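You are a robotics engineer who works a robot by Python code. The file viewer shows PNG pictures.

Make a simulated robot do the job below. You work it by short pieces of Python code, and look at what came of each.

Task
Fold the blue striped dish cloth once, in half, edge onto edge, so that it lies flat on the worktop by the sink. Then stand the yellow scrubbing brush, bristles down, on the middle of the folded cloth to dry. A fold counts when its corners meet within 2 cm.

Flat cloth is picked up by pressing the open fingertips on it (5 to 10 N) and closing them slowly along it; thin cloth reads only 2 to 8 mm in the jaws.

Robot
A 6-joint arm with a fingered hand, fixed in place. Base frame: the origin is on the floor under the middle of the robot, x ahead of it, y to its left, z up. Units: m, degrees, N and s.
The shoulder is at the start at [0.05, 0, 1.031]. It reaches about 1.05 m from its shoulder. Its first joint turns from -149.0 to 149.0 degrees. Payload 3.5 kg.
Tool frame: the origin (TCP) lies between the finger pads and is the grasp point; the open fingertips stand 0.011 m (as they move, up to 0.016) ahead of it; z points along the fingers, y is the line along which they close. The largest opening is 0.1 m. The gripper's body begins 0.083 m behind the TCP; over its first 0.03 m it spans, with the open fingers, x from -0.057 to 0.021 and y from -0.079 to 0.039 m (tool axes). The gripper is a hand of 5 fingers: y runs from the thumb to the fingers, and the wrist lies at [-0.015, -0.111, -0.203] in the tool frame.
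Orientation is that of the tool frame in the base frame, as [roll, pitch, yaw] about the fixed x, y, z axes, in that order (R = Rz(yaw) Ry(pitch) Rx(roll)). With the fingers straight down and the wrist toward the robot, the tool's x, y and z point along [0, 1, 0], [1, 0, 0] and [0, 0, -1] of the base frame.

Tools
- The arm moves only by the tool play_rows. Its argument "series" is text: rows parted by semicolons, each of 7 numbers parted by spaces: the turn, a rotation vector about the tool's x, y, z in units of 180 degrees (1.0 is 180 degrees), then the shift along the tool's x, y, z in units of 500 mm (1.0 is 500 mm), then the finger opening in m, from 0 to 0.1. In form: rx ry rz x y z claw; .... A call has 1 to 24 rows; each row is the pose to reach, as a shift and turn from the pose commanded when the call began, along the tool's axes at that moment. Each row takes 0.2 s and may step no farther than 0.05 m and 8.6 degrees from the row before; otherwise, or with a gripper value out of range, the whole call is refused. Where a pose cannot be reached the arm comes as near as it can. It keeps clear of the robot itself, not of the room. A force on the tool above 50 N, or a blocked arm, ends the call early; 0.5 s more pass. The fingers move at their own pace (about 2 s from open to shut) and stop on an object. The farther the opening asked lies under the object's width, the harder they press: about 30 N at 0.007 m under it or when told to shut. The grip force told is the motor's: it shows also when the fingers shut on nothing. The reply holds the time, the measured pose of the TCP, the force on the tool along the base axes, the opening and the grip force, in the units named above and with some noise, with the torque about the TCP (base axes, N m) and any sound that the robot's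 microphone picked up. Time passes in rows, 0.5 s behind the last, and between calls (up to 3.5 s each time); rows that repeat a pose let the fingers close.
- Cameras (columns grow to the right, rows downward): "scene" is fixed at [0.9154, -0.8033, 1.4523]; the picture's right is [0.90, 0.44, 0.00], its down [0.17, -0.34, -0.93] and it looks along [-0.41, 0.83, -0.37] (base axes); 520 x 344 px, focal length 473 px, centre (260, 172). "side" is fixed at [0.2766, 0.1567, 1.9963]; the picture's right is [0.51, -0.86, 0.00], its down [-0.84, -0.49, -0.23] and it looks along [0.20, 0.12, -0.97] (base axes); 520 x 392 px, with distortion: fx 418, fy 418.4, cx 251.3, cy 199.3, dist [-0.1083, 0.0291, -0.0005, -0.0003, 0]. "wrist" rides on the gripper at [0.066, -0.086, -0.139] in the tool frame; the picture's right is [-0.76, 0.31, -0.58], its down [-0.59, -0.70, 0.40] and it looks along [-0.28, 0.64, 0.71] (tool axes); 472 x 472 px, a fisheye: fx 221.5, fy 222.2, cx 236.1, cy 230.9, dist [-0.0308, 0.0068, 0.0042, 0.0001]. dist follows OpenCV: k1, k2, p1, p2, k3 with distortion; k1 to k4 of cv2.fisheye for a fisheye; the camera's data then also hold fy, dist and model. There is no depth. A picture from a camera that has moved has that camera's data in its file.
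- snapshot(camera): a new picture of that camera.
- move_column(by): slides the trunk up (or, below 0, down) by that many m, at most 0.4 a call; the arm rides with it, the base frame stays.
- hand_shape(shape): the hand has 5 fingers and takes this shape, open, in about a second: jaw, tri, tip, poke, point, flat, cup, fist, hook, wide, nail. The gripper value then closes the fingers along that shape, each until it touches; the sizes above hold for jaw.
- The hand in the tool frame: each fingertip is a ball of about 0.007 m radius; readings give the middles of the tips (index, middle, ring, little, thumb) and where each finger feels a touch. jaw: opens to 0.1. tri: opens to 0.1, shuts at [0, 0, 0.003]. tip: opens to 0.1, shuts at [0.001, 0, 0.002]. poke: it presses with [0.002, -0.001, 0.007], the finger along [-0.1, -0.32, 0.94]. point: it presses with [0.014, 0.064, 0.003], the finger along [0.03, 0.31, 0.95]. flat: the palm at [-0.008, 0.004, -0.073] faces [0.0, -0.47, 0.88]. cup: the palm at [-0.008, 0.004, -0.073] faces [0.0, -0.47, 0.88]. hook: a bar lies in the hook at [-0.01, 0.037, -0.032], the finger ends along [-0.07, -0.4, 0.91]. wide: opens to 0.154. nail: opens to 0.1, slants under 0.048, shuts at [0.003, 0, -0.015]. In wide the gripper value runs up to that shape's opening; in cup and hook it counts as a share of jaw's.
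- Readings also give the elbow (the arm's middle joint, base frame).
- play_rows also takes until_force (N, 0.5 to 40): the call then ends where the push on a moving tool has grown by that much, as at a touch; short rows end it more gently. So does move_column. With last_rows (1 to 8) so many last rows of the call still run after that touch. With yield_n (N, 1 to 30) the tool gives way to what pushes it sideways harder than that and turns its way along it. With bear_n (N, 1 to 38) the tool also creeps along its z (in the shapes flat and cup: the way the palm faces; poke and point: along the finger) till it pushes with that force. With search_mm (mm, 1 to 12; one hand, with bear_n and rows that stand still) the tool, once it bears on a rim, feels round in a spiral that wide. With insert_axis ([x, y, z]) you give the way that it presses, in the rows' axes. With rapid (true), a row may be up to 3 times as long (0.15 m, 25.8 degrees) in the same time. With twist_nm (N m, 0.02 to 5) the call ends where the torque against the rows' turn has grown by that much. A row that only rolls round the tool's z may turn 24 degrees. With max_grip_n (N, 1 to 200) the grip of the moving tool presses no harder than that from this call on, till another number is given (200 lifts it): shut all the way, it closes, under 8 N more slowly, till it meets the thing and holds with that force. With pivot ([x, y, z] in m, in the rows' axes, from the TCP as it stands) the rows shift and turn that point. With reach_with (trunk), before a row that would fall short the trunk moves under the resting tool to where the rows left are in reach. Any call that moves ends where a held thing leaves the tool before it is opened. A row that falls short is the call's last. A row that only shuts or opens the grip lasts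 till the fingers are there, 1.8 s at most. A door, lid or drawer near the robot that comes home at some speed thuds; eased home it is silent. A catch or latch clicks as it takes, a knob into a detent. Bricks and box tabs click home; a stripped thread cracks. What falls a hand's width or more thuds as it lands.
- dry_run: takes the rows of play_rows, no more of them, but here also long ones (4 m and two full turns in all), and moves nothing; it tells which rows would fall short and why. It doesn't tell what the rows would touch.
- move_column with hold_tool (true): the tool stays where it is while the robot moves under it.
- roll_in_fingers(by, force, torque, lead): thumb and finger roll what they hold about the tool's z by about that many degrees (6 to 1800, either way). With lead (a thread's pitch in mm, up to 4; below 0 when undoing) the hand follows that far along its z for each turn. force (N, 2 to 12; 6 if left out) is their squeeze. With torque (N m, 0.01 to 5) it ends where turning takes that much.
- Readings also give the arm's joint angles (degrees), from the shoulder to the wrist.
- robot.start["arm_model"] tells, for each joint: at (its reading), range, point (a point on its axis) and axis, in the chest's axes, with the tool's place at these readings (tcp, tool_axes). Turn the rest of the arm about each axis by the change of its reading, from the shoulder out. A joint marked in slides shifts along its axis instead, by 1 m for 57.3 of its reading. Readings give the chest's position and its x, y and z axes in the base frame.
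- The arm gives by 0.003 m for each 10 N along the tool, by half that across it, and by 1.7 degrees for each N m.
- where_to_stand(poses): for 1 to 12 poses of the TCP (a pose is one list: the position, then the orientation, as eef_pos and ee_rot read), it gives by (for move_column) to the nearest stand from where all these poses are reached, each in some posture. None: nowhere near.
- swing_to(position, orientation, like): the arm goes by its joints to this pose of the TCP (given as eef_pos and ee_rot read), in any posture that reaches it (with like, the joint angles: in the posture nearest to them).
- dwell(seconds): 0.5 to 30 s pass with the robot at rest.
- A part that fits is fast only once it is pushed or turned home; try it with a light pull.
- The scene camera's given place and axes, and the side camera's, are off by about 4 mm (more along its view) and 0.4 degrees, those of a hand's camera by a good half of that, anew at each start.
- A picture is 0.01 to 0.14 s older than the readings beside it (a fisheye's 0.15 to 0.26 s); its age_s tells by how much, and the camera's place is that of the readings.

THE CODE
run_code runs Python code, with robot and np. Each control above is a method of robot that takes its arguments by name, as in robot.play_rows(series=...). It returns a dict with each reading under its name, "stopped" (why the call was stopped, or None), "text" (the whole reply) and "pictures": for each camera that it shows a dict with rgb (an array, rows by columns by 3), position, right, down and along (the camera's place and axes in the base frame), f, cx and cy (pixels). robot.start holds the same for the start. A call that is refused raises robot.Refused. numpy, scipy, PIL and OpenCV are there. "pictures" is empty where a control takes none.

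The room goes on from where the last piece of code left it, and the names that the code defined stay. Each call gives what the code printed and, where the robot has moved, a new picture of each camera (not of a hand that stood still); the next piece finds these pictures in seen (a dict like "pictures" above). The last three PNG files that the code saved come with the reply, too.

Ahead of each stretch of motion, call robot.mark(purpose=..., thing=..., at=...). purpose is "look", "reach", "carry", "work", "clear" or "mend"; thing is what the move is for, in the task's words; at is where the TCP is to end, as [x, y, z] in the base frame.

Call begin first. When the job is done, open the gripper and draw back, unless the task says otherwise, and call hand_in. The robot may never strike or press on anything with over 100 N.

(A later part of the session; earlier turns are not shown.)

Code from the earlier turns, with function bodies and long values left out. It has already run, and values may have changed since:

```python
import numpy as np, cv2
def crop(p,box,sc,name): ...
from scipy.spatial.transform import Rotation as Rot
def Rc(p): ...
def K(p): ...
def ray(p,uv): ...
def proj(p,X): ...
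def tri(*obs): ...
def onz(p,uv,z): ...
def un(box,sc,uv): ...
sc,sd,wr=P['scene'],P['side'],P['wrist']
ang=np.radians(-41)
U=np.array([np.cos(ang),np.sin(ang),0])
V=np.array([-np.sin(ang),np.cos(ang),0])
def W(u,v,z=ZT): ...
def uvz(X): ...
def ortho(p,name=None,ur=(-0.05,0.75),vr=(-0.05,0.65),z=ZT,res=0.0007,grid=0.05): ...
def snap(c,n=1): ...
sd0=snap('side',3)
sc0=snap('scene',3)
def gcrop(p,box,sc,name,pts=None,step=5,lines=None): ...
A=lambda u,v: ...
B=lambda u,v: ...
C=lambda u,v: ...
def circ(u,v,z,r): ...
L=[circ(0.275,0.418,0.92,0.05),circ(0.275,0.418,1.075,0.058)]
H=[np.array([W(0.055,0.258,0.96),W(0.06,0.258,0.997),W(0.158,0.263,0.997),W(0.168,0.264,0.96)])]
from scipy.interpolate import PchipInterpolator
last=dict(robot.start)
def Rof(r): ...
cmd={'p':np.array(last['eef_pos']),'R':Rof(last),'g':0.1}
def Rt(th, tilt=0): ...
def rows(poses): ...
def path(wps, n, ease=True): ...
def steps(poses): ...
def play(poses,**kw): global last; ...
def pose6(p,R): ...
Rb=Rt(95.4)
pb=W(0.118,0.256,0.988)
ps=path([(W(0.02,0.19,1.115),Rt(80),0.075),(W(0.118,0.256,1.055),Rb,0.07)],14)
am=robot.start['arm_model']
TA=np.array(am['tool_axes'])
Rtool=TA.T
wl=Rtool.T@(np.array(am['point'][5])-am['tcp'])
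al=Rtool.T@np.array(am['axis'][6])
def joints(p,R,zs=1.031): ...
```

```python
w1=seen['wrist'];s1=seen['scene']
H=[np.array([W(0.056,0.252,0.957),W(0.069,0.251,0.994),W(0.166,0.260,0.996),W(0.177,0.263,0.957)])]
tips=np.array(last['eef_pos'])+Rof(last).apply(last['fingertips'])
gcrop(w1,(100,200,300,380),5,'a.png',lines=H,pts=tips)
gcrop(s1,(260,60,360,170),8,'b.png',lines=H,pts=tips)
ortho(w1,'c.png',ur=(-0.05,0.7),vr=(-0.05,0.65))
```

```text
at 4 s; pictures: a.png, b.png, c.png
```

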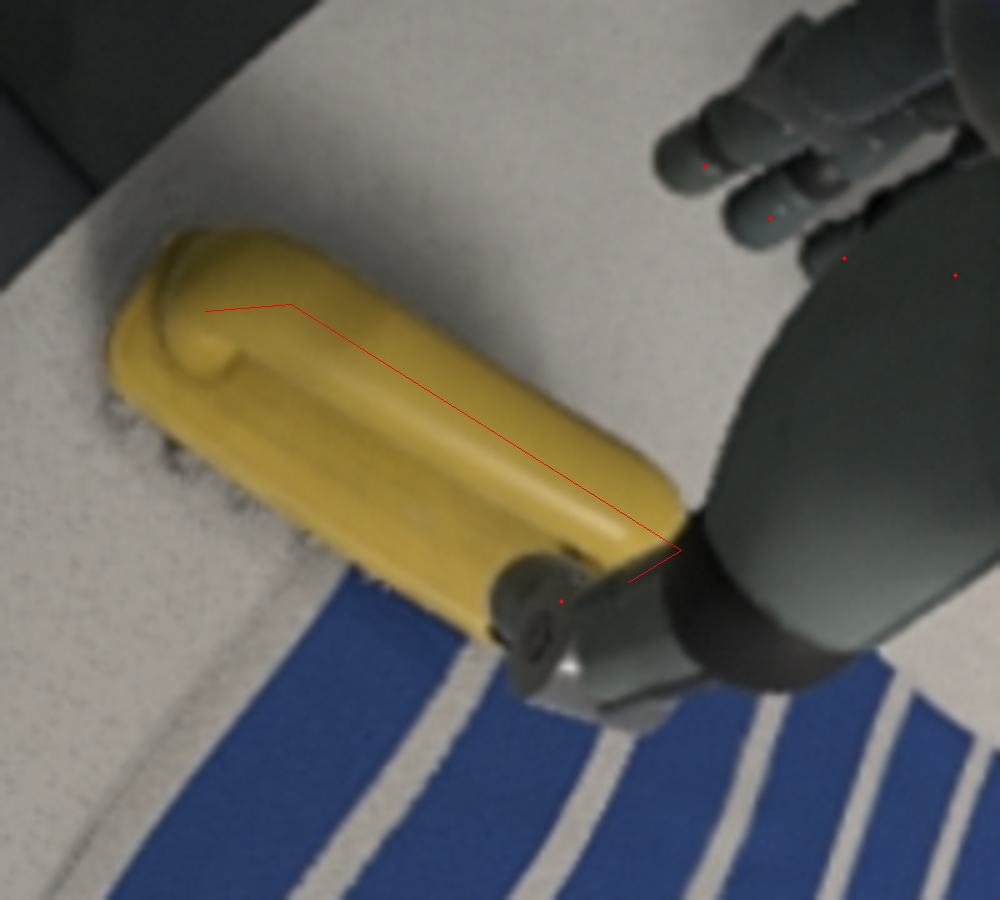

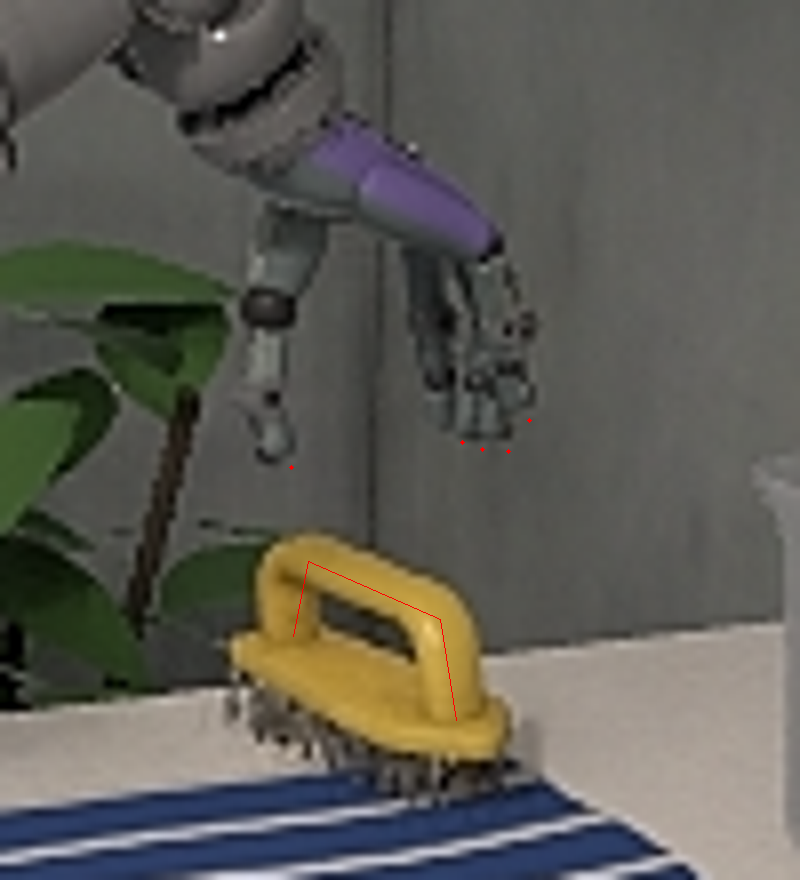

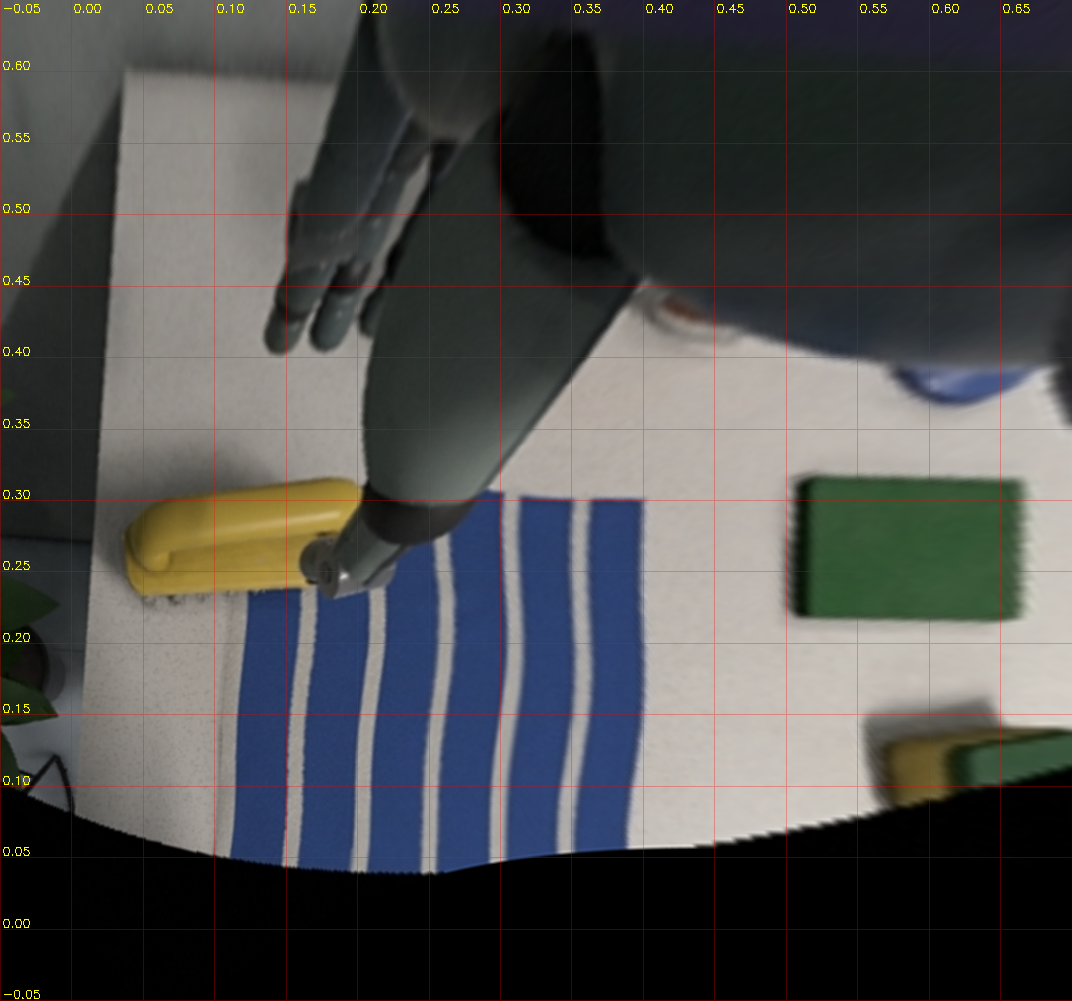

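```python
from scipy.optimize import least_squares
def o2px(p,x,y,ur0=-0.05,vr1=0.65,res=0.0007): return proj(p,W(ur0+x*res,vr1-y*res,0.92))[0]
a1=lambda u,v:un((100,200),5,(u,v)); b1=lambda u,v:un((260,60),8,(u,v))
A0=lambda u,v:un((210,110),6,(u,v)); B0=lambda u,v:un((90,100),5,(u,v))
pose_w0=(np.array(robot.start['eef_pos']),Rof(robot.start)); pose_w1=(np.array(last['eef_pos']),Rof(last))
cams={'sc':(sc,'sc',None),'sd':(sd,'sd',None),'w0':(wr,'w',pose_w0),'w1':(w1,'w',pose_w1)}
obs=[ # name, cam, px
('farR','sc',A0(955,455)),('farR','sd',B0(742,143)),('farR','w1',o2px(w1,646,499)),('farR','w0',o2px(wr,636,500)),
('nearR','sc',A0(355,557)),('nearR','sd',B0(893,658)),
('nearL','sc',A0(141,327)),('nearL','sd',B0(360,816)),
('tc','sc',A0(56,265)),('tc','sd',B0(163,908)),
('bc','sd',o2px(sd,132,58)),('bc','w0',o2px(wr,110,69)),('bc','w1',o2px(w1,125,68)),
('s1','sd',o2px(sd,604,495)),('s1','w1',o2px(w1,591,499)),('s1','sc',o2px(sc,598,494)),
]
known=[(tips[4],'sc',b1(270,445)),(tips[1],'sc',b1(470,422)),(tips[0],'w1',a1(688,158)),(tips[1],'w1',a1(758,213)),(tips[4],'w1',a1(540,600))]
def corr(p,c,Rtool=None):
    q=dict(p);R=Rc(p);dR=Rot.from_rotvec(c[3:6]).as_matrix();R2=dR@R
    q['position']=np.array(p['position'])+R.T@c[:3];q['right'],q['down'],q['along']=R2;return q
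names=sorted({o[0] for o in obs})
def unpack(x): return {'sc':x[:6],'sd':x[6:12],'w':x[12:18]},x[18],dict(zip(names,x[19:].reshape(-1,2)))
def res(x):
    c,z,pt=unpack(x);cc={k:corr(v[0],c[v[1]]) for k,v in cams.items()};r=[]
    for n,k,px in obs: r+=list((proj(cc[k],[*pt[n],z+(0.002 if n not in('tc','bc') else 0)])[0]-px)/0.6)
    for X,k,px in known: r+=list((proj(cc[k],X)[0]-px)/(0.7 if k=='sc' else 1.5))
    for k,sg in (('sc',1),('sd',1),('w',0.6)): r+=list(c[k][:3]/(np.array([.003,.003,.005])*sg))+list(c[k][3:]/(np.radians(0.3)*sg))
    return np.array(r)
x0=np.r_[np.zeros(18),0.92,np.concatenate([onz(cams[[o for o in obs if o[0]==n][0][1]][0],[o for o in obs if o[0]==n][0][2],0.92)[:2] for n in names])]
S=least_squares(res,x0,x_scale=0.003);CC,zz,pt=unpack(S.x);print(zz,{k:np.r_[v[:3]*1000,np.degrees(v[3:])].round(2) for k,v in CC.items()},S.fun.round(1))
for n in names: print(n,uvz([*pt[n],zz]))
cs,cd,cw0,cw1=corr(sc,CC['sc']),corr(sd,CC['sd']),corr(wr,CC['w']),corr(w1,CC['w'])
for n,a,b,c,d in [('rearbend',A(315,205),B(195,420),C(470,215),a1(255,295)),('frontbend',A(555,295),B(620,235),C(740,210),a1(630,520))]:
    X,e=tri((cs,a),(cd,b),(cw0,c),(cw1,d));print(n,uvz(X),e)
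```

```text
0.9100391254601602 {'sc': array([ 0.77,  0.45,  1.65,  0.31, -0.19, -0.18]), 'sd': array([ 0.86,  0.24, -3.06, -0.02, -0.04,  0.03]), 'w': array([ 2.24,  0.99,  1.89, -0.01, -0.02,  0.02])} [-0.   0.2  0.1  0.  -0.2  0.2 -0.2 -0.4 -0.2 -0.8  0.4 -0.1  0.6  0.
 -0.   0.5 -0.5  0.3 -0.1 -0.4 -0.5 -0.2  0.2 -0.2 -0.2  0.5  0.1  0.3
  0.1 -0.3 -0.1  0.3  0.9 -0.2 -0.5  0.6  0.6  0.4  0.1  0.1  0.5 -0.
  0.3  0.2  0.3  1.  -0.6 -0.6  0.3  0.1 -0.6 -0.1 -0.1  0.1  1.2  0.5
  0.6 -0.1 -0.1  0.1]
bc [0.0397 0.6179 0.91  ]
farR [0.4142 0.3058 0.91  ]
nearL [0.1094 0.0132 0.91  ]
nearR [0.3999 0.005  0.91  ]
s1 [0.3749 0.3065 0.91  ]
tc [-0.0022  0.0011  0.91  ]
rearbend [0.068  0.2553 0.9848] [0.0001, 0.0029, 0.0019, 0.0036]
frontbend [0.1627 0.268  0.9835] [0.0052, 0.0058, 0.0036, 0.0026]
at 4 s; pictures: none, as the robot has not moved
```

```python
ZT=0.910
def fix(p,k): return corr(p,CC[k])
Rb=Rt(96);pb=W(0.116,0.2605,0.982)
robot.mark(purpose='reach',thing='yellow scrubbing brush',at=list(map(float,pb)))
ps=path([(pb,Rb,0.055)],6)+[(pb,Rb,0.0)]
r=play(ps,max_grip_n=18)
```

```text
t: 8.1
eef_pos: [0.4016, 0.5806, 0.9807]
ee_rot: [-180.0, -0.2, 144.8]
ft_force: [-0.6, -0.1, -0.4]
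wrist_torque: [0.0, 0.01, 0.0]
gripper_width: 0.0198
grip_force: 0.1
shape: jaw
fingertips: [[0.0063, 0.0161, 0.0043], [-0.0106, 0.0107, 0.0045], [-0.027, 0.0095, 0.0003], [-0.0429, 0.0088, -0.0125], [-0.0007, -0.0228, 0.0028]]
touch: [[0.0079, 0.0109, -0.0019], -, -, -, [-0.0022, -0.0169, -0.0022]]
joint angles: [-57.9, 105.2, 0.0, 6.1, -1.7, -68.3, 3.3]
elbow: [0.2978, 0.3965, 1.1594]
joints allow a turn about the tool's z of: [100.0, -60.0]
trunk travel left (down, up): [-0.526, 0.184]
chest position: [0.0006, 0.0032, 1.0307]
chest axes: [[1.0, 0.0, -0.0002], [0.0, 1.0, -0.0019], [0.0002, 0.0019, 1.0]]
uvz [0.1175 0.2594 0.9807] cmd [0.116  0.2605 0.982 ]
at 8 s; pictures: scene, wrist, side
```

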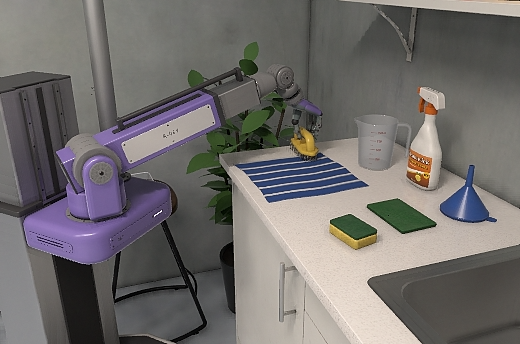

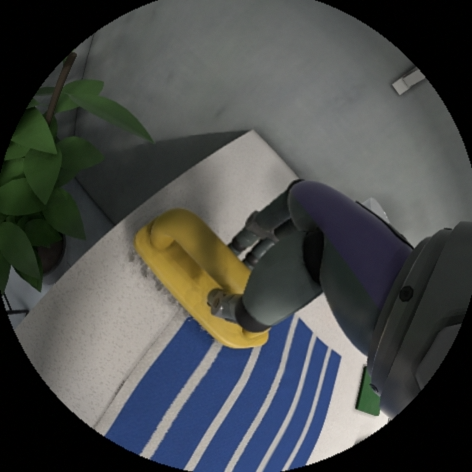

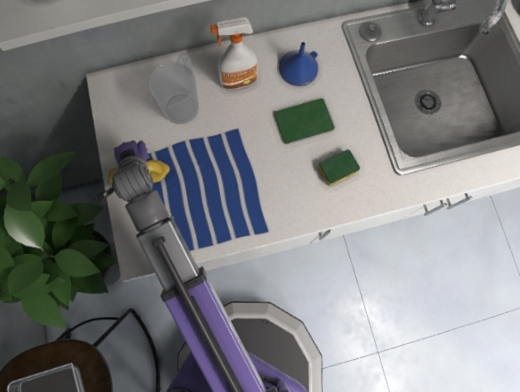

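```python
r=robot.snapshot(camera='wrist');print(r['text']);w2=fix(r['pictures']['wrist'],'w')
gcrop(w2,(120,190,300,370),5,'a.png')
gcrop(fix(seen['scene'],'sc'),(270,90,350,170),10,'b.png')
gcrop(fix(seen['side'],'sd'),(90,120,200,220),8,'c.png')
```

```text
taken
at 8 s; pictures: a.png, b.png, c.png
```

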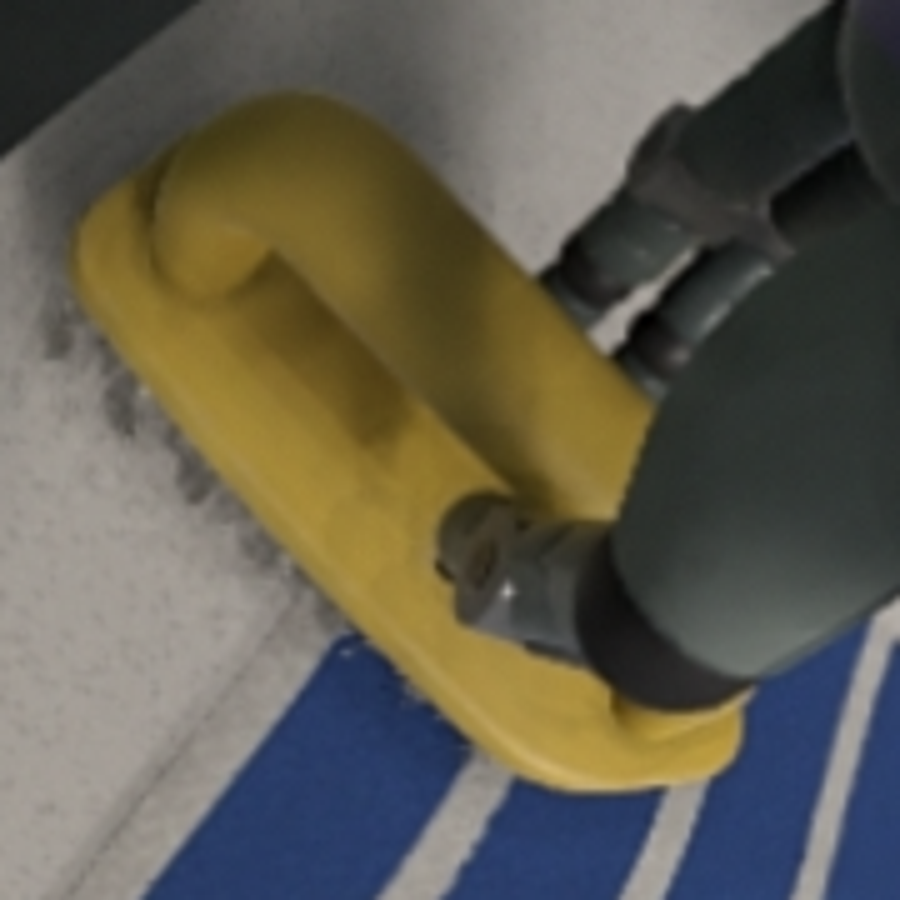

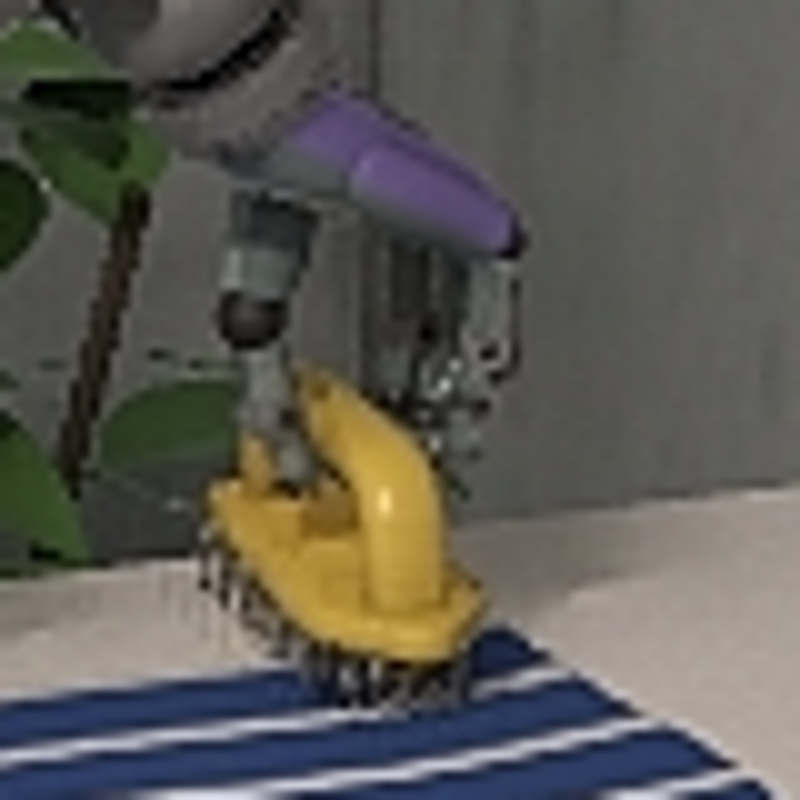

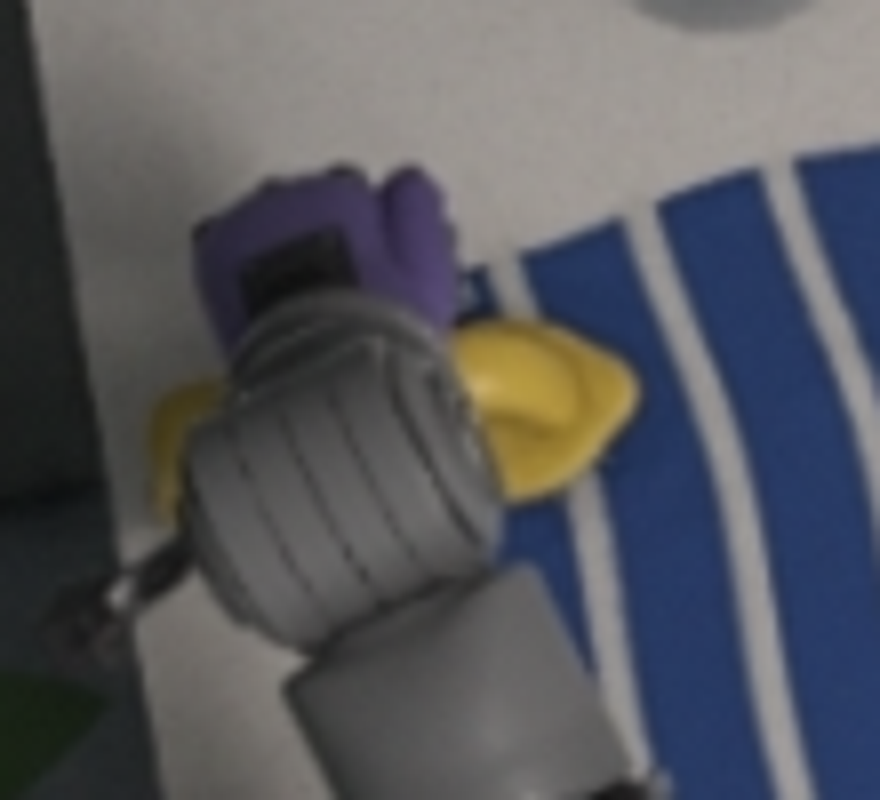

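```python
print({k:v for k,v in r.items() if k not in('pictures','text')})
r=robot.dwell(seconds=0.5);print(r['text'])
```

```text
{'stopped': None, 'taken': ''}
t: 8.6
eef_pos: [0.4016, 0.5806, 0.9805]
ee_rot: [-180.0, -0.2, 144.8]
ft_force: [0.1, 0.6, 0.2]
mean force: [0.46, 0.25, 0.24]
wrist_torque: [0.03, -0.04, -0.03]
gripper_width: 0.0157
grip_force: 17.8
shape: jaw
fingertips: [[0.0063, 0.0161, 0.0043], [-0.0111, 0.0103, 0.0045], [-0.0271, 0.0099, 0.0001], [-0.0429, 0.0088, -0.0125], [0.0005, -0.0176, 0.0022]]
touch: [[0.0072, 0.0115, -0.0017], [-0.0098, 0.0089, -0.0032], [-0.0269, 0.0058, -0.0038], -, [0.0, -0.0161, -0.0036]]
joint angles: [-57.9, 105.2, 0.0, 6.1, -1.7, -68.3, 3.3]
elbow: [0.2978, 0.3965, 1.1594]
trunk travel left (down, up): [-0.526, 0.184]
chest position: [0.0006, 0.0032, 1.0306]
chest axes: [[1.0, 0.0, -0.0002], [0.0, 1.0, -0.002], [0.0002, 0.002, 1.0]]
at 9 s; pictures: scene, wrist, side
```

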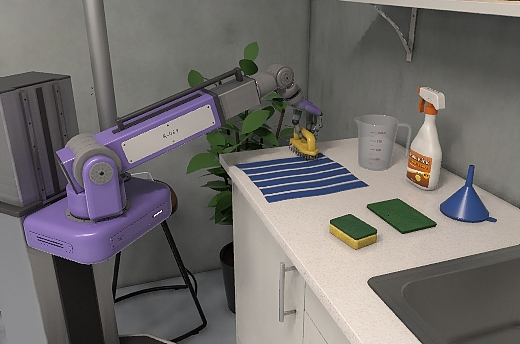

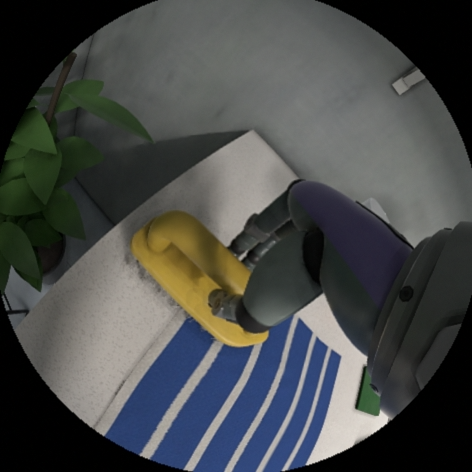

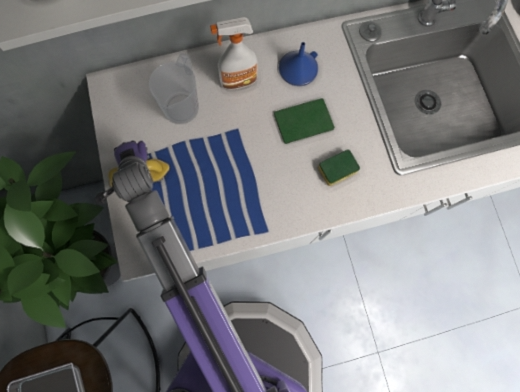

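```python
pk=W(0.118,0.40,0.981)
robot.mark(purpose='carry',thing='yellow scrubbing brush',at=list(map(float,pk)))
ps=path([(W(0.116,0.264,1.008),Rb,0),(W(0.116,0.32,1.025),Rb,0),(W(0.118,0.39,1.012),Rb,0),(W(0.118,0.40,0.993),Rb,0)],14);print(steps(ps))
r=play(ps)
```

```text
(np.float64(0.019648639001293274), np.float64(0.0))
t: 11.8
eef_pos: [0.4946, 0.6852, 0.9931]
ee_rot: [-180.0, -0.2, 144.8]
ft_force: [-0.6, 0.6, -1.2]
wrist_torque: [0.04, -0.02, 0.02]
gripper_width: 0.01
grip_force: 18.2
shape: jaw
fingertips: [[0.0053, 0.01, 0.0022], [-0.0106, 0.0049, 0.0024], [-0.0268, 0.0074, -0.0009], [-0.043, 0.0156, -0.0113], [-0.0014, -0.0138, 0.0024]]
touch: [[0.0069, 0.0098, -0.0116], [-0.0105, 0.0065, -0.005], -, -, [-0.0014, -0.0147, -0.0091]]
joint angles: [-56.0, 103.3, 0.0, 13.9, -0.5, -66.3, 1.4]
elbow: [0.3904, 0.505, 1.1735]
joints allow a turn about the tool's z of: [80.0, -60.0]
trunk travel left (down, up): [-0.526, 0.184]
chest position: [0.0009, 0.0035, 1.0306]
chest axes: [[1.0, 0.0, -0.0005], [0.0, 1.0, -0.0023], [0.0005, 0.0023, 1.0]]
uvz [0.1191 0.3994 0.9931] cmd [0.118 0.4   0.993]
at 12 s; pictures: scene, wrist, side
```

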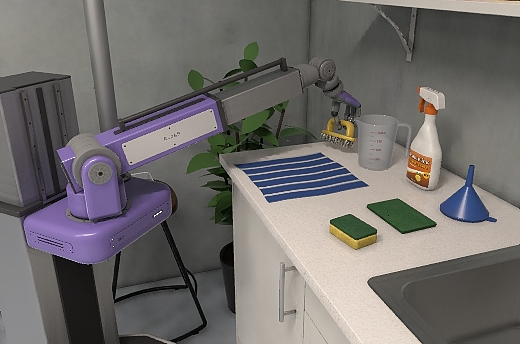

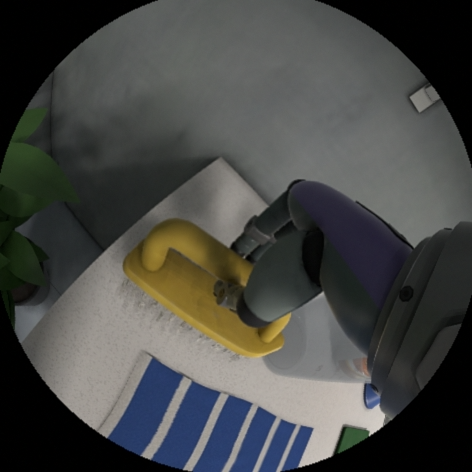

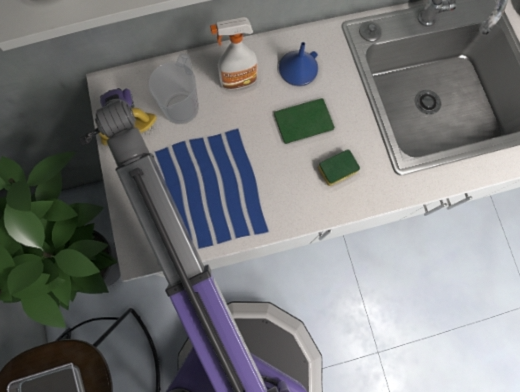

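```python
w3=fix(seen['wrist'],'w');s3=fix(snap('scene',3),'sc');d3=fix(seen['side'],'sd')
gcrop(w3,(110,190,310,370),5,'a.png')
gcrop(s3,(305,85,385,165),11,'b.png')
gcrop(d3,(80,70,200,170),8,'c.png')
```

```text
at 12 s; pictures: a.png, b.png, c.png
```

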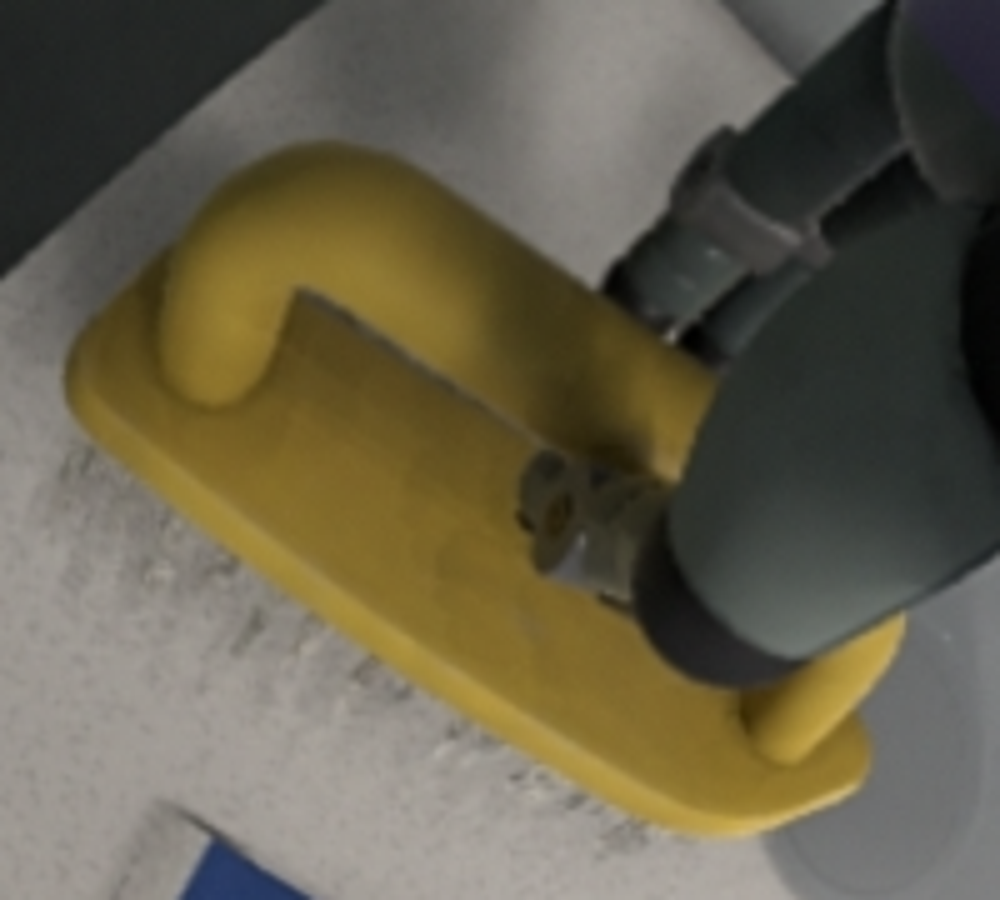

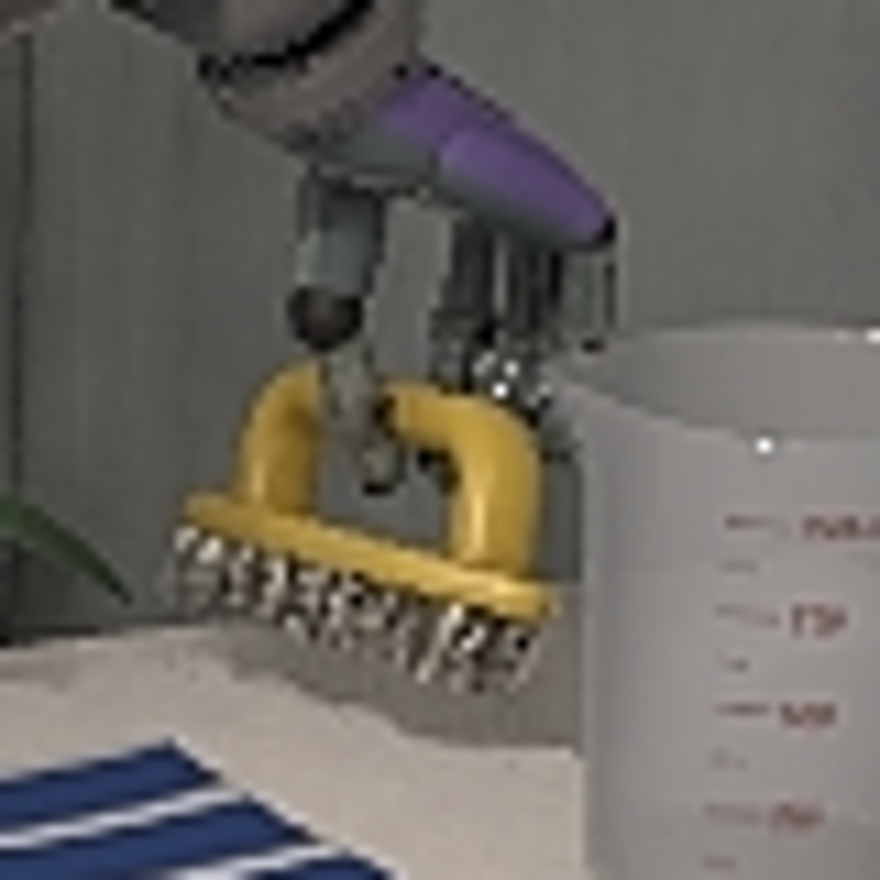

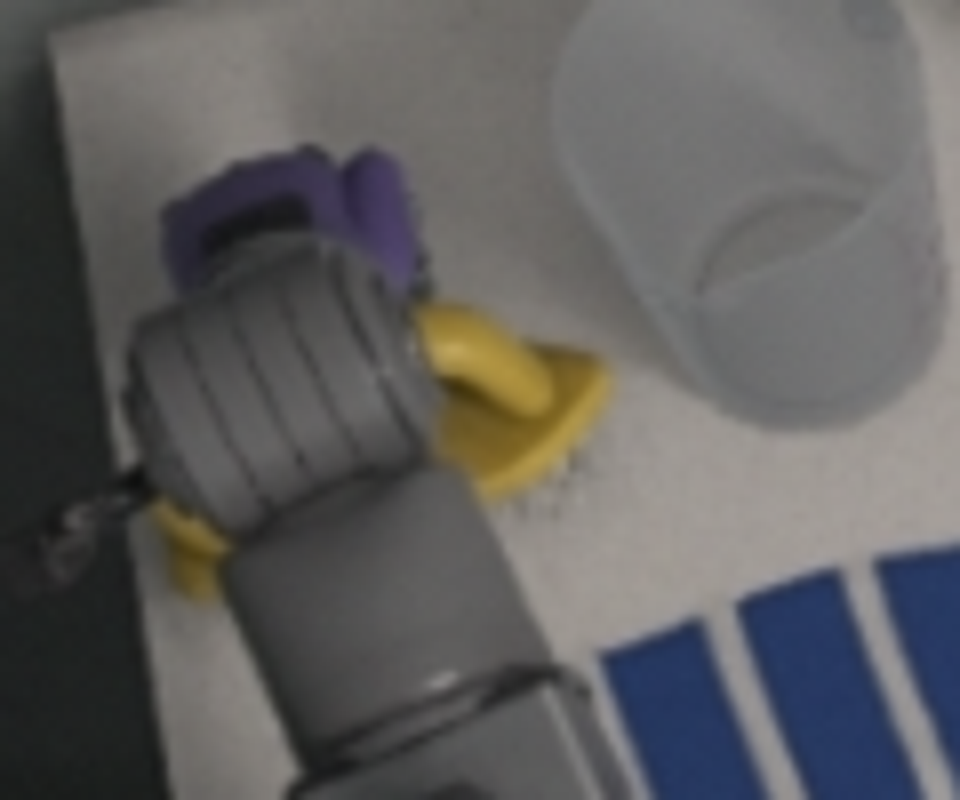

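```python
a=lambda u,v:un((110,190),5,(u,v)); b=lambda u,v:un((305,85),11,(u,v)); c=lambda u,v:un((80,70),8,(u,v))
for n,o in [('nose',[(w3,a(860,760)),(s3,b(548,600)),(d3,c(603,375))]),('rearcorner',[(w3,a(85,385)),(s3,b(190,505)),(d3,c(195,590))]),('rearfoot',[(w3,a(215,365)),(s3,b(278,515))]),('frontfoot',[(w3,a(782,730)),(s3,b(490,570)),(d3,c(522,385))]),('rearbend',[(w3,a(300,205)),(s3,b(305,385))]),('frontbend',[(s3,b(490,430)),(d3,c(445,335))])]:
    X,e=tri(*o);print(n,uvz(X),e)
print('before')
for n,o in [('nose',[(cs,A(650,530)),(cd,B(810,240))]),('rearcorner',[(cs,A(200,370)),(cd,B(190,590)),(cw1,a1(120,365))]),('rearfoot',[(cs,A(298,340)),(cd,B(185,490)),(cw1,a1(205,315))]),('frontfoot',[(cs,A(585,475)),(cd,B(700,270))]),('rearbend',[(cs,A(315,205)),(cd,B(195,420)),(cw1,a1(255,295))]),('frontbend',[(cs,A(555,295)),(cd,B(620,235))])]:
    X,e=tri(*o);print(n,uvz(X),e)
```

```text
nose [0.2091 0.3852 0.9755] [0.0004, 0.0024, 0.0021]
rearcorner [0.0555 0.3592 0.9642] [0.0009, 0.001, 0.0008]
rearfoot [0.0697 0.3797 0.9618] [0.0016, 0.0016]
frontfoot [0.184  0.3829 0.9793] [0.0038, 0.0016, 0.0039]
rearbend [0.0641 0.3903 1.0009] [0.0018, 0.0018]
frontbend [0.1663 0.3931 1.0148] [0.0004, 0.0004]
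before
nose [0.2042 0.269  0.9456] [0.0015, 0.0015]
rearcorner [0.0505 0.2349 0.941 ] [0.0006, 0.0006, 0.0003]
rearfoot [0.058  0.2561 0.9481] [0.0007, 0.0017, 0.0012]
frontfoot [0.1792 0.2671 0.9511] [0.0006, 0.0006]
rearbend [0.0679 0.255  0.984 ] [0.0009, 0.0031, 0.0032]
frontbend [0.1695 0.2637 0.9915] [0.0001, 0.0001]
at 12 s; pictures: none, as the robot has not moved
```

```python
bar=W(0.116,0.3925,1.007)
dR=Rot.from_rotvec(np.radians(5)*V)*Rot.from_rotvec(np.radians(20)*U)
print(dR.apply([0,0,1])@U,dR.apply([0,0,1])@V,dR.apply(U)[2])
Rk=dR*cmd['R'];off=dR.apply(cmd['p']-bar)
pk=W(0.112,0.40,0.987)+off;print(uvz(pk),joints(pk,Rk))
robot.mark(purpose='carry',thing='yellow scrubbing brush',at=list(map(float,pk)))
ps=path([(pk+[0,0,0.010],Rk,0)],6);print(steps(ps))
r=play(ps)
s4=fix(snap('scene',2),'sc');gcrop(s4,(305,85,385,165),11,'b.png')
```

```text
0.08189960831908936 -0.34202014332566877 -0.08715574274765822
[0.1131 0.4118 0.9763] {'L': np.float64(0.661), 'el': np.float64(8.3), 'j5': np.float64(40.9)}
(np.float64(0.0031101535096129864), np.float64(4.42719524467084))
t: 13.5
eef_pos: [0.4995, 0.6982, 0.9872]
ee_rot: [159.6, -3.0, 144.7]
ft_force: [-0.7, 0.2, -2.1]
wrist_torque: [0.06, 0.0, 0.02]
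gripper_width: 0.0086
grip_force: 17.7
shape: jaw
fingertips: [[0.005, 0.0059, 0.0014], [-0.0109, -0.0011, 0.0009], [-0.0268, 0.0074, -0.0009], [-0.0427, 0.0173, -0.0124], [0.0006, -0.0036, -0.0018]]
touch: [[0.0059, 0.0055, -0.016], [-0.0095, 0.0072, -0.0181], -, -, [0.0009, -0.0135, -0.0222]]
joint angles: [-55.8, 99.3, 0.0, 10.4, 1.0, -41.7, 2.4]
elbow: [0.3624, 0.4612, 1.1226]
joints allow a turn about the tool's z of: [110.0, -100.0]
trunk travel left (down, up): [-0.526, 0.184]
chest position: [0.0008, 0.0034, 1.0307]
chest axes: [[1.0, 0.0, -0.0004], [0.0, 1.0, -0.0021], [0.0004, 0.0021, 1.0]]
uvz [0.1143 0.4124 0.9872] cmd [0.1131 0.4118 0.9863]
at 14 s; pictures: scene, wrist, side, b.png
```

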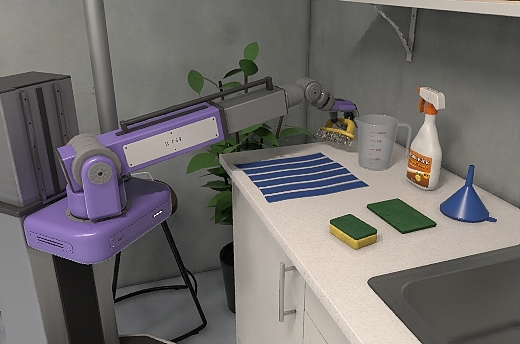

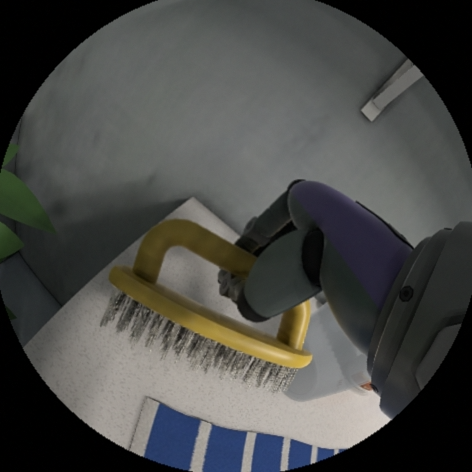

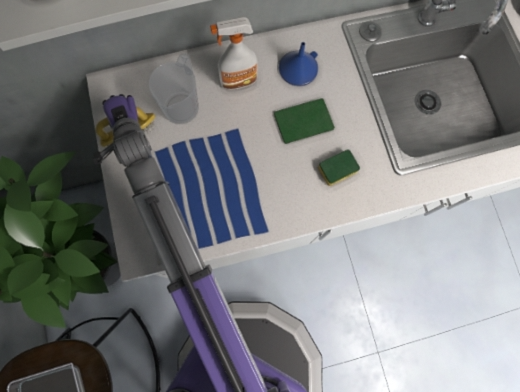

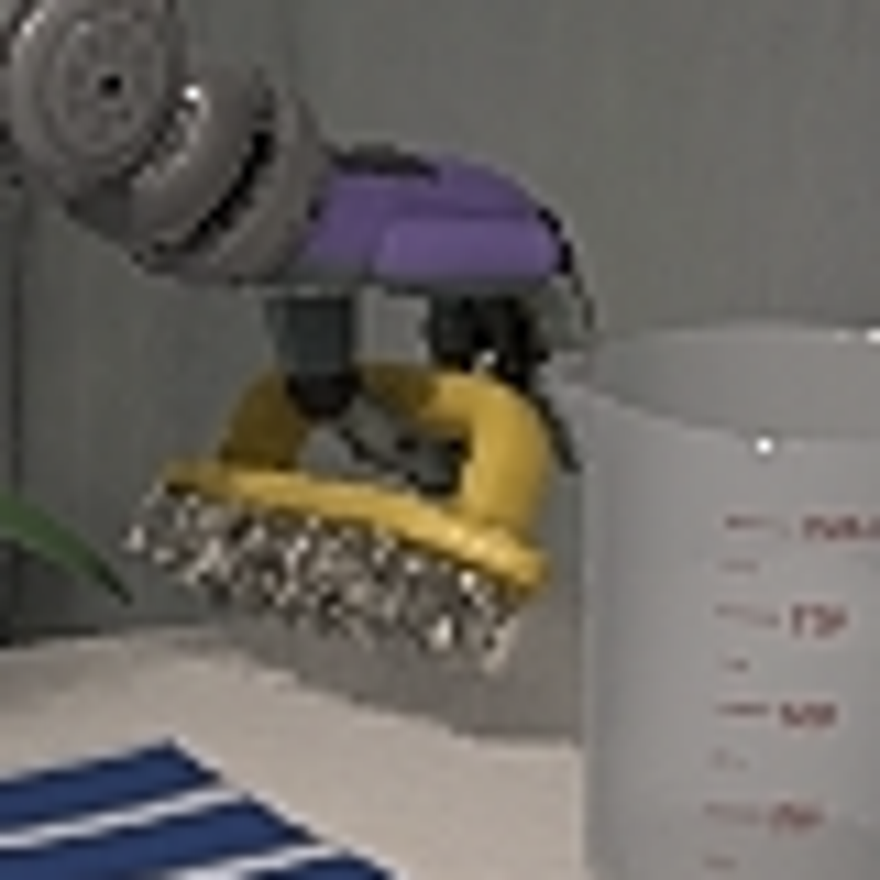

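```python
robot.mark(purpose='mend',thing='yellow scrubbing brush',at=list(map(float,cmd['p'])))
r=play([(cmd['p'],cmd['R'],0.014)]*4)
s4=fix(snap('scene',2),'sc');gcrop(s4,(305,85,385,165),11,'b.png')
```

```text
t: 14.9
eef_pos: [0.4994, 0.6984, 0.9854]
ee_rot: [159.7, -3.0, 144.7]
ft_force: [-0.1, -0.3, -1.8]
mean force: [-0.13, -0.02, -1.13]
wrist_torque: [0.03, -0.03, 0.02]
gripper_width: 0.0127
grip_force: 0.1
shape: jaw
fingertips: [[0.0046, 0.0092, 0.0025], [-0.0107, 0.0028, 0.0006], [-0.0269, 0.0103, -0.0013], [-0.0429, 0.0152, -0.0124], [0.0008, -0.008, -0.0009]]
touch: [-, -, -, -, [0.0009, -0.0153, -0.0221]]
joint angles: [-55.8, 99.3, 0.0, 10.4, 1.0, -41.8, 2.4]
elbow: [0.362, 0.4557, 1.1236]
joints allow a turn about the tool's z of: [110.0, -100.0]
trunk travel left (down, up): [-0.526, 0.184]
chest position: [0.0008, 0.0034, 1.0307]
chest axes: [[1.0, 0.0, -0.0004], [0.0, 1.0, -0.0022], [0.0004, 0.0022, 1.0]]
uvz [0.114  0.4125 0.9854] cmd [0.1131 0.4118 0.9863]
at 15 s; pictures: scene, wrist, side, b.png
```

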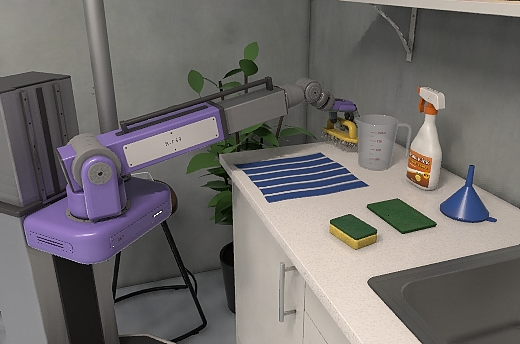

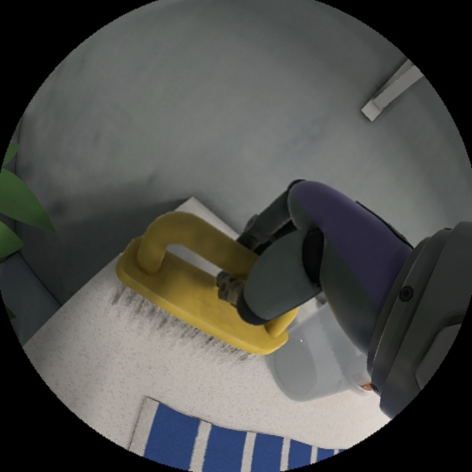

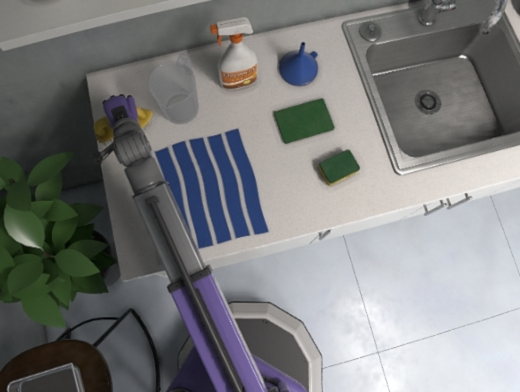

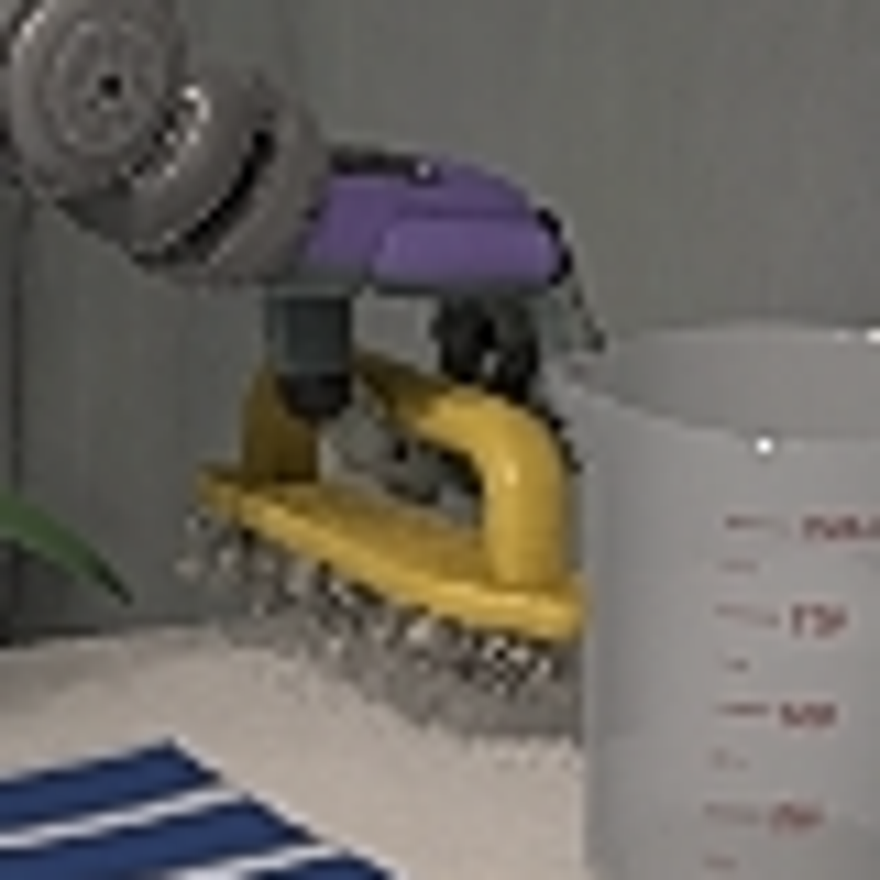

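```python
Rk2=Rt(96,-10)
pk=W(0.112,0.408,0.9665)
robot.mark(purpose='carry',thing='yellow scrubbing brush',at=list(map(float,pk)))
ps=path([(pk,Rk2,0.014)],6)+[(pk,Rk2,0.014)]*2
r=play(ps,until_force=4)
s4=fix(snap('scene',2),'sc');gcrop(s4,(305,85,385,165),11,'b.png')
```

```text
t: 17.2
eef_pos: [0.4957, 0.6955, 0.9662]
ee_rot: [170.0, 0.1, 144.8]
ft_force: [-0.4, -1.0, -0.6]
mean force: [0.1, -0.15, -1.41]
wrist_torque: [0.02, -0.03, 0.0]
gripper_width: 0.0117
grip_force: 0.1
shape: jaw
fingertips: [[0.0048, 0.0074, 0.0018], [-0.0109, 0.002, 0.0021], [-0.0269, 0.0103, -0.0013], [-0.0426, 0.014, -0.012], [0.0013, -0.008, -0.0015]]
touch: [[0.0073, 0.0114, -0.0219], [-0.0117, 0.0082, -0.0162], -, -, [0.0006, -0.0134, -0.022]]
joint angles: [-56.6, 99.8, 0.0, 11.9, -1.7, -52.6, 2.2]
elbow: [0.3686, 0.4882, 1.1292]
joints allow a turn about the tool's z of: [90.0, -80.0]
trunk travel left (down, up): [-0.526, 0.184]
chest position: [0.0008, 0.0035, 1.0307]
chest axes: [[1.0, 0.0, -0.0004], [0.0, 1.0, -0.0022], [0.0004, 0.0022, 1.0]]
uvz [0.1132 0.4079 0.9662] cmd [0.112  0.408  0.9665]
at 17 s; pictures: scene, wrist, side, b.png
```

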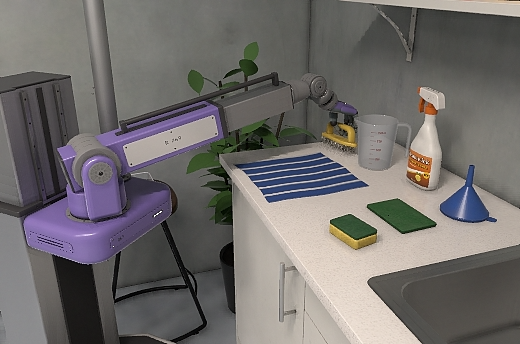

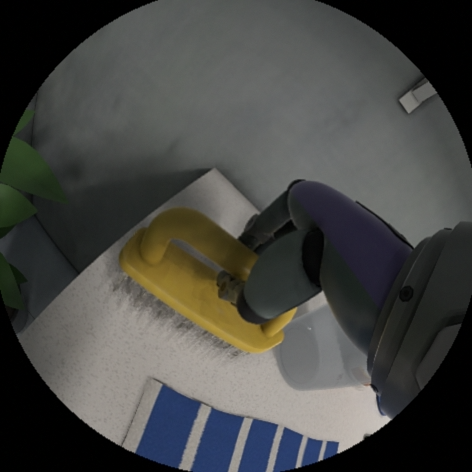

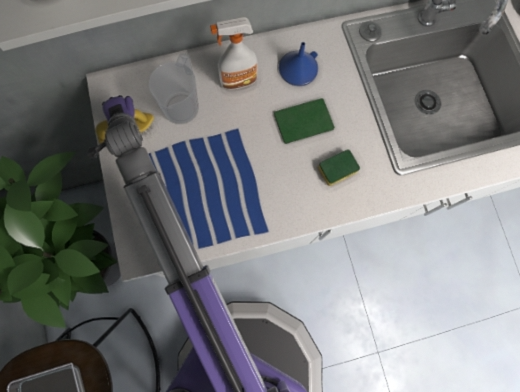

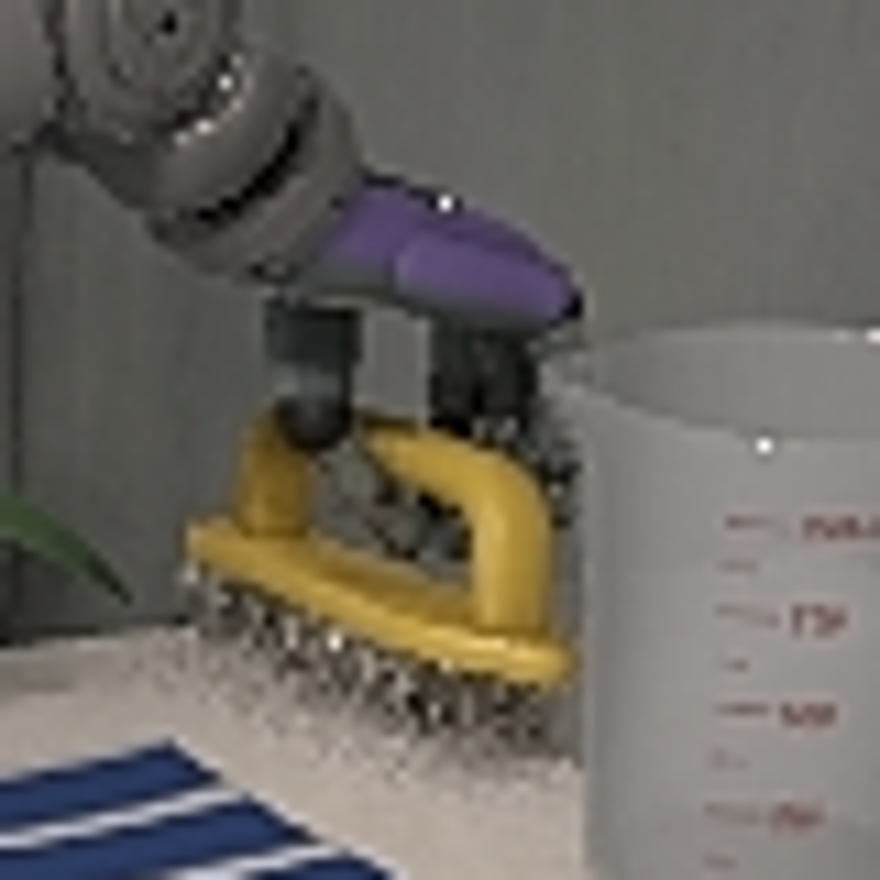

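```python
pk=W(0.112,0.403,0.9605);Rk2=Rt(96,-6)
robot.mark(purpose='carry',thing='yellow scrubbing brush',at=list(map(float,pk)))
ps=path([(pk,Rk2,0.014)],3)+[(pk,Rk2,0.014)]*3
r=play(ps,until_force=3.5)
s4=fix(snap('scene',2),'sc');gcrop(s4,(305,85,385,165),11,'b.png')
```

```text
t: 19.1
eef_pos: [0.4922, 0.6921, 0.9609]
ee_rot: [173.9, 0.1, 144.9]
ft_force: [-0.5, 0.1, -1.5]
mean force: [0.0, -0.13, -1.35]
wrist_torque: [-0.06, 0.01, -0.05]
gripper_width: 0.0144
grip_force: 0.0
shape: jaw
fingertips: [[0.0054, 0.0089, 0.0011], [-0.0109, 0.0014, 0.0012], [-0.0269, 0.0103, -0.0013], [-0.0426, 0.014, -0.012], [0.0011, -0.0065, -0.0012]]
touch: [[0.0057, 0.0094, -0.0197], -, -, -, [-0.0006, -0.0154, -0.0253]]
joint angles: [-56.6, 100.0, 0.0, 12.4, -1.6, -56.8, 2.2]
elbow: [0.3745, 0.4897, 1.1341]
joints allow a turn about the tool's z of: [90.0, -70.0]
trunk travel left (down, up): [-0.526, 0.184]
chest position: [0.0008, 0.0035, 1.0306]
chest axes: [[1.0, 0.0, -0.0004], [0.0, 1.0, -0.0022], [0.0004, 0.0022, 1.0]]
uvz [0.1127 0.403  0.9609] cmd [0.112  0.403  0.9605]
at 19 s; pictures: scene, wrist, side, b.png
```

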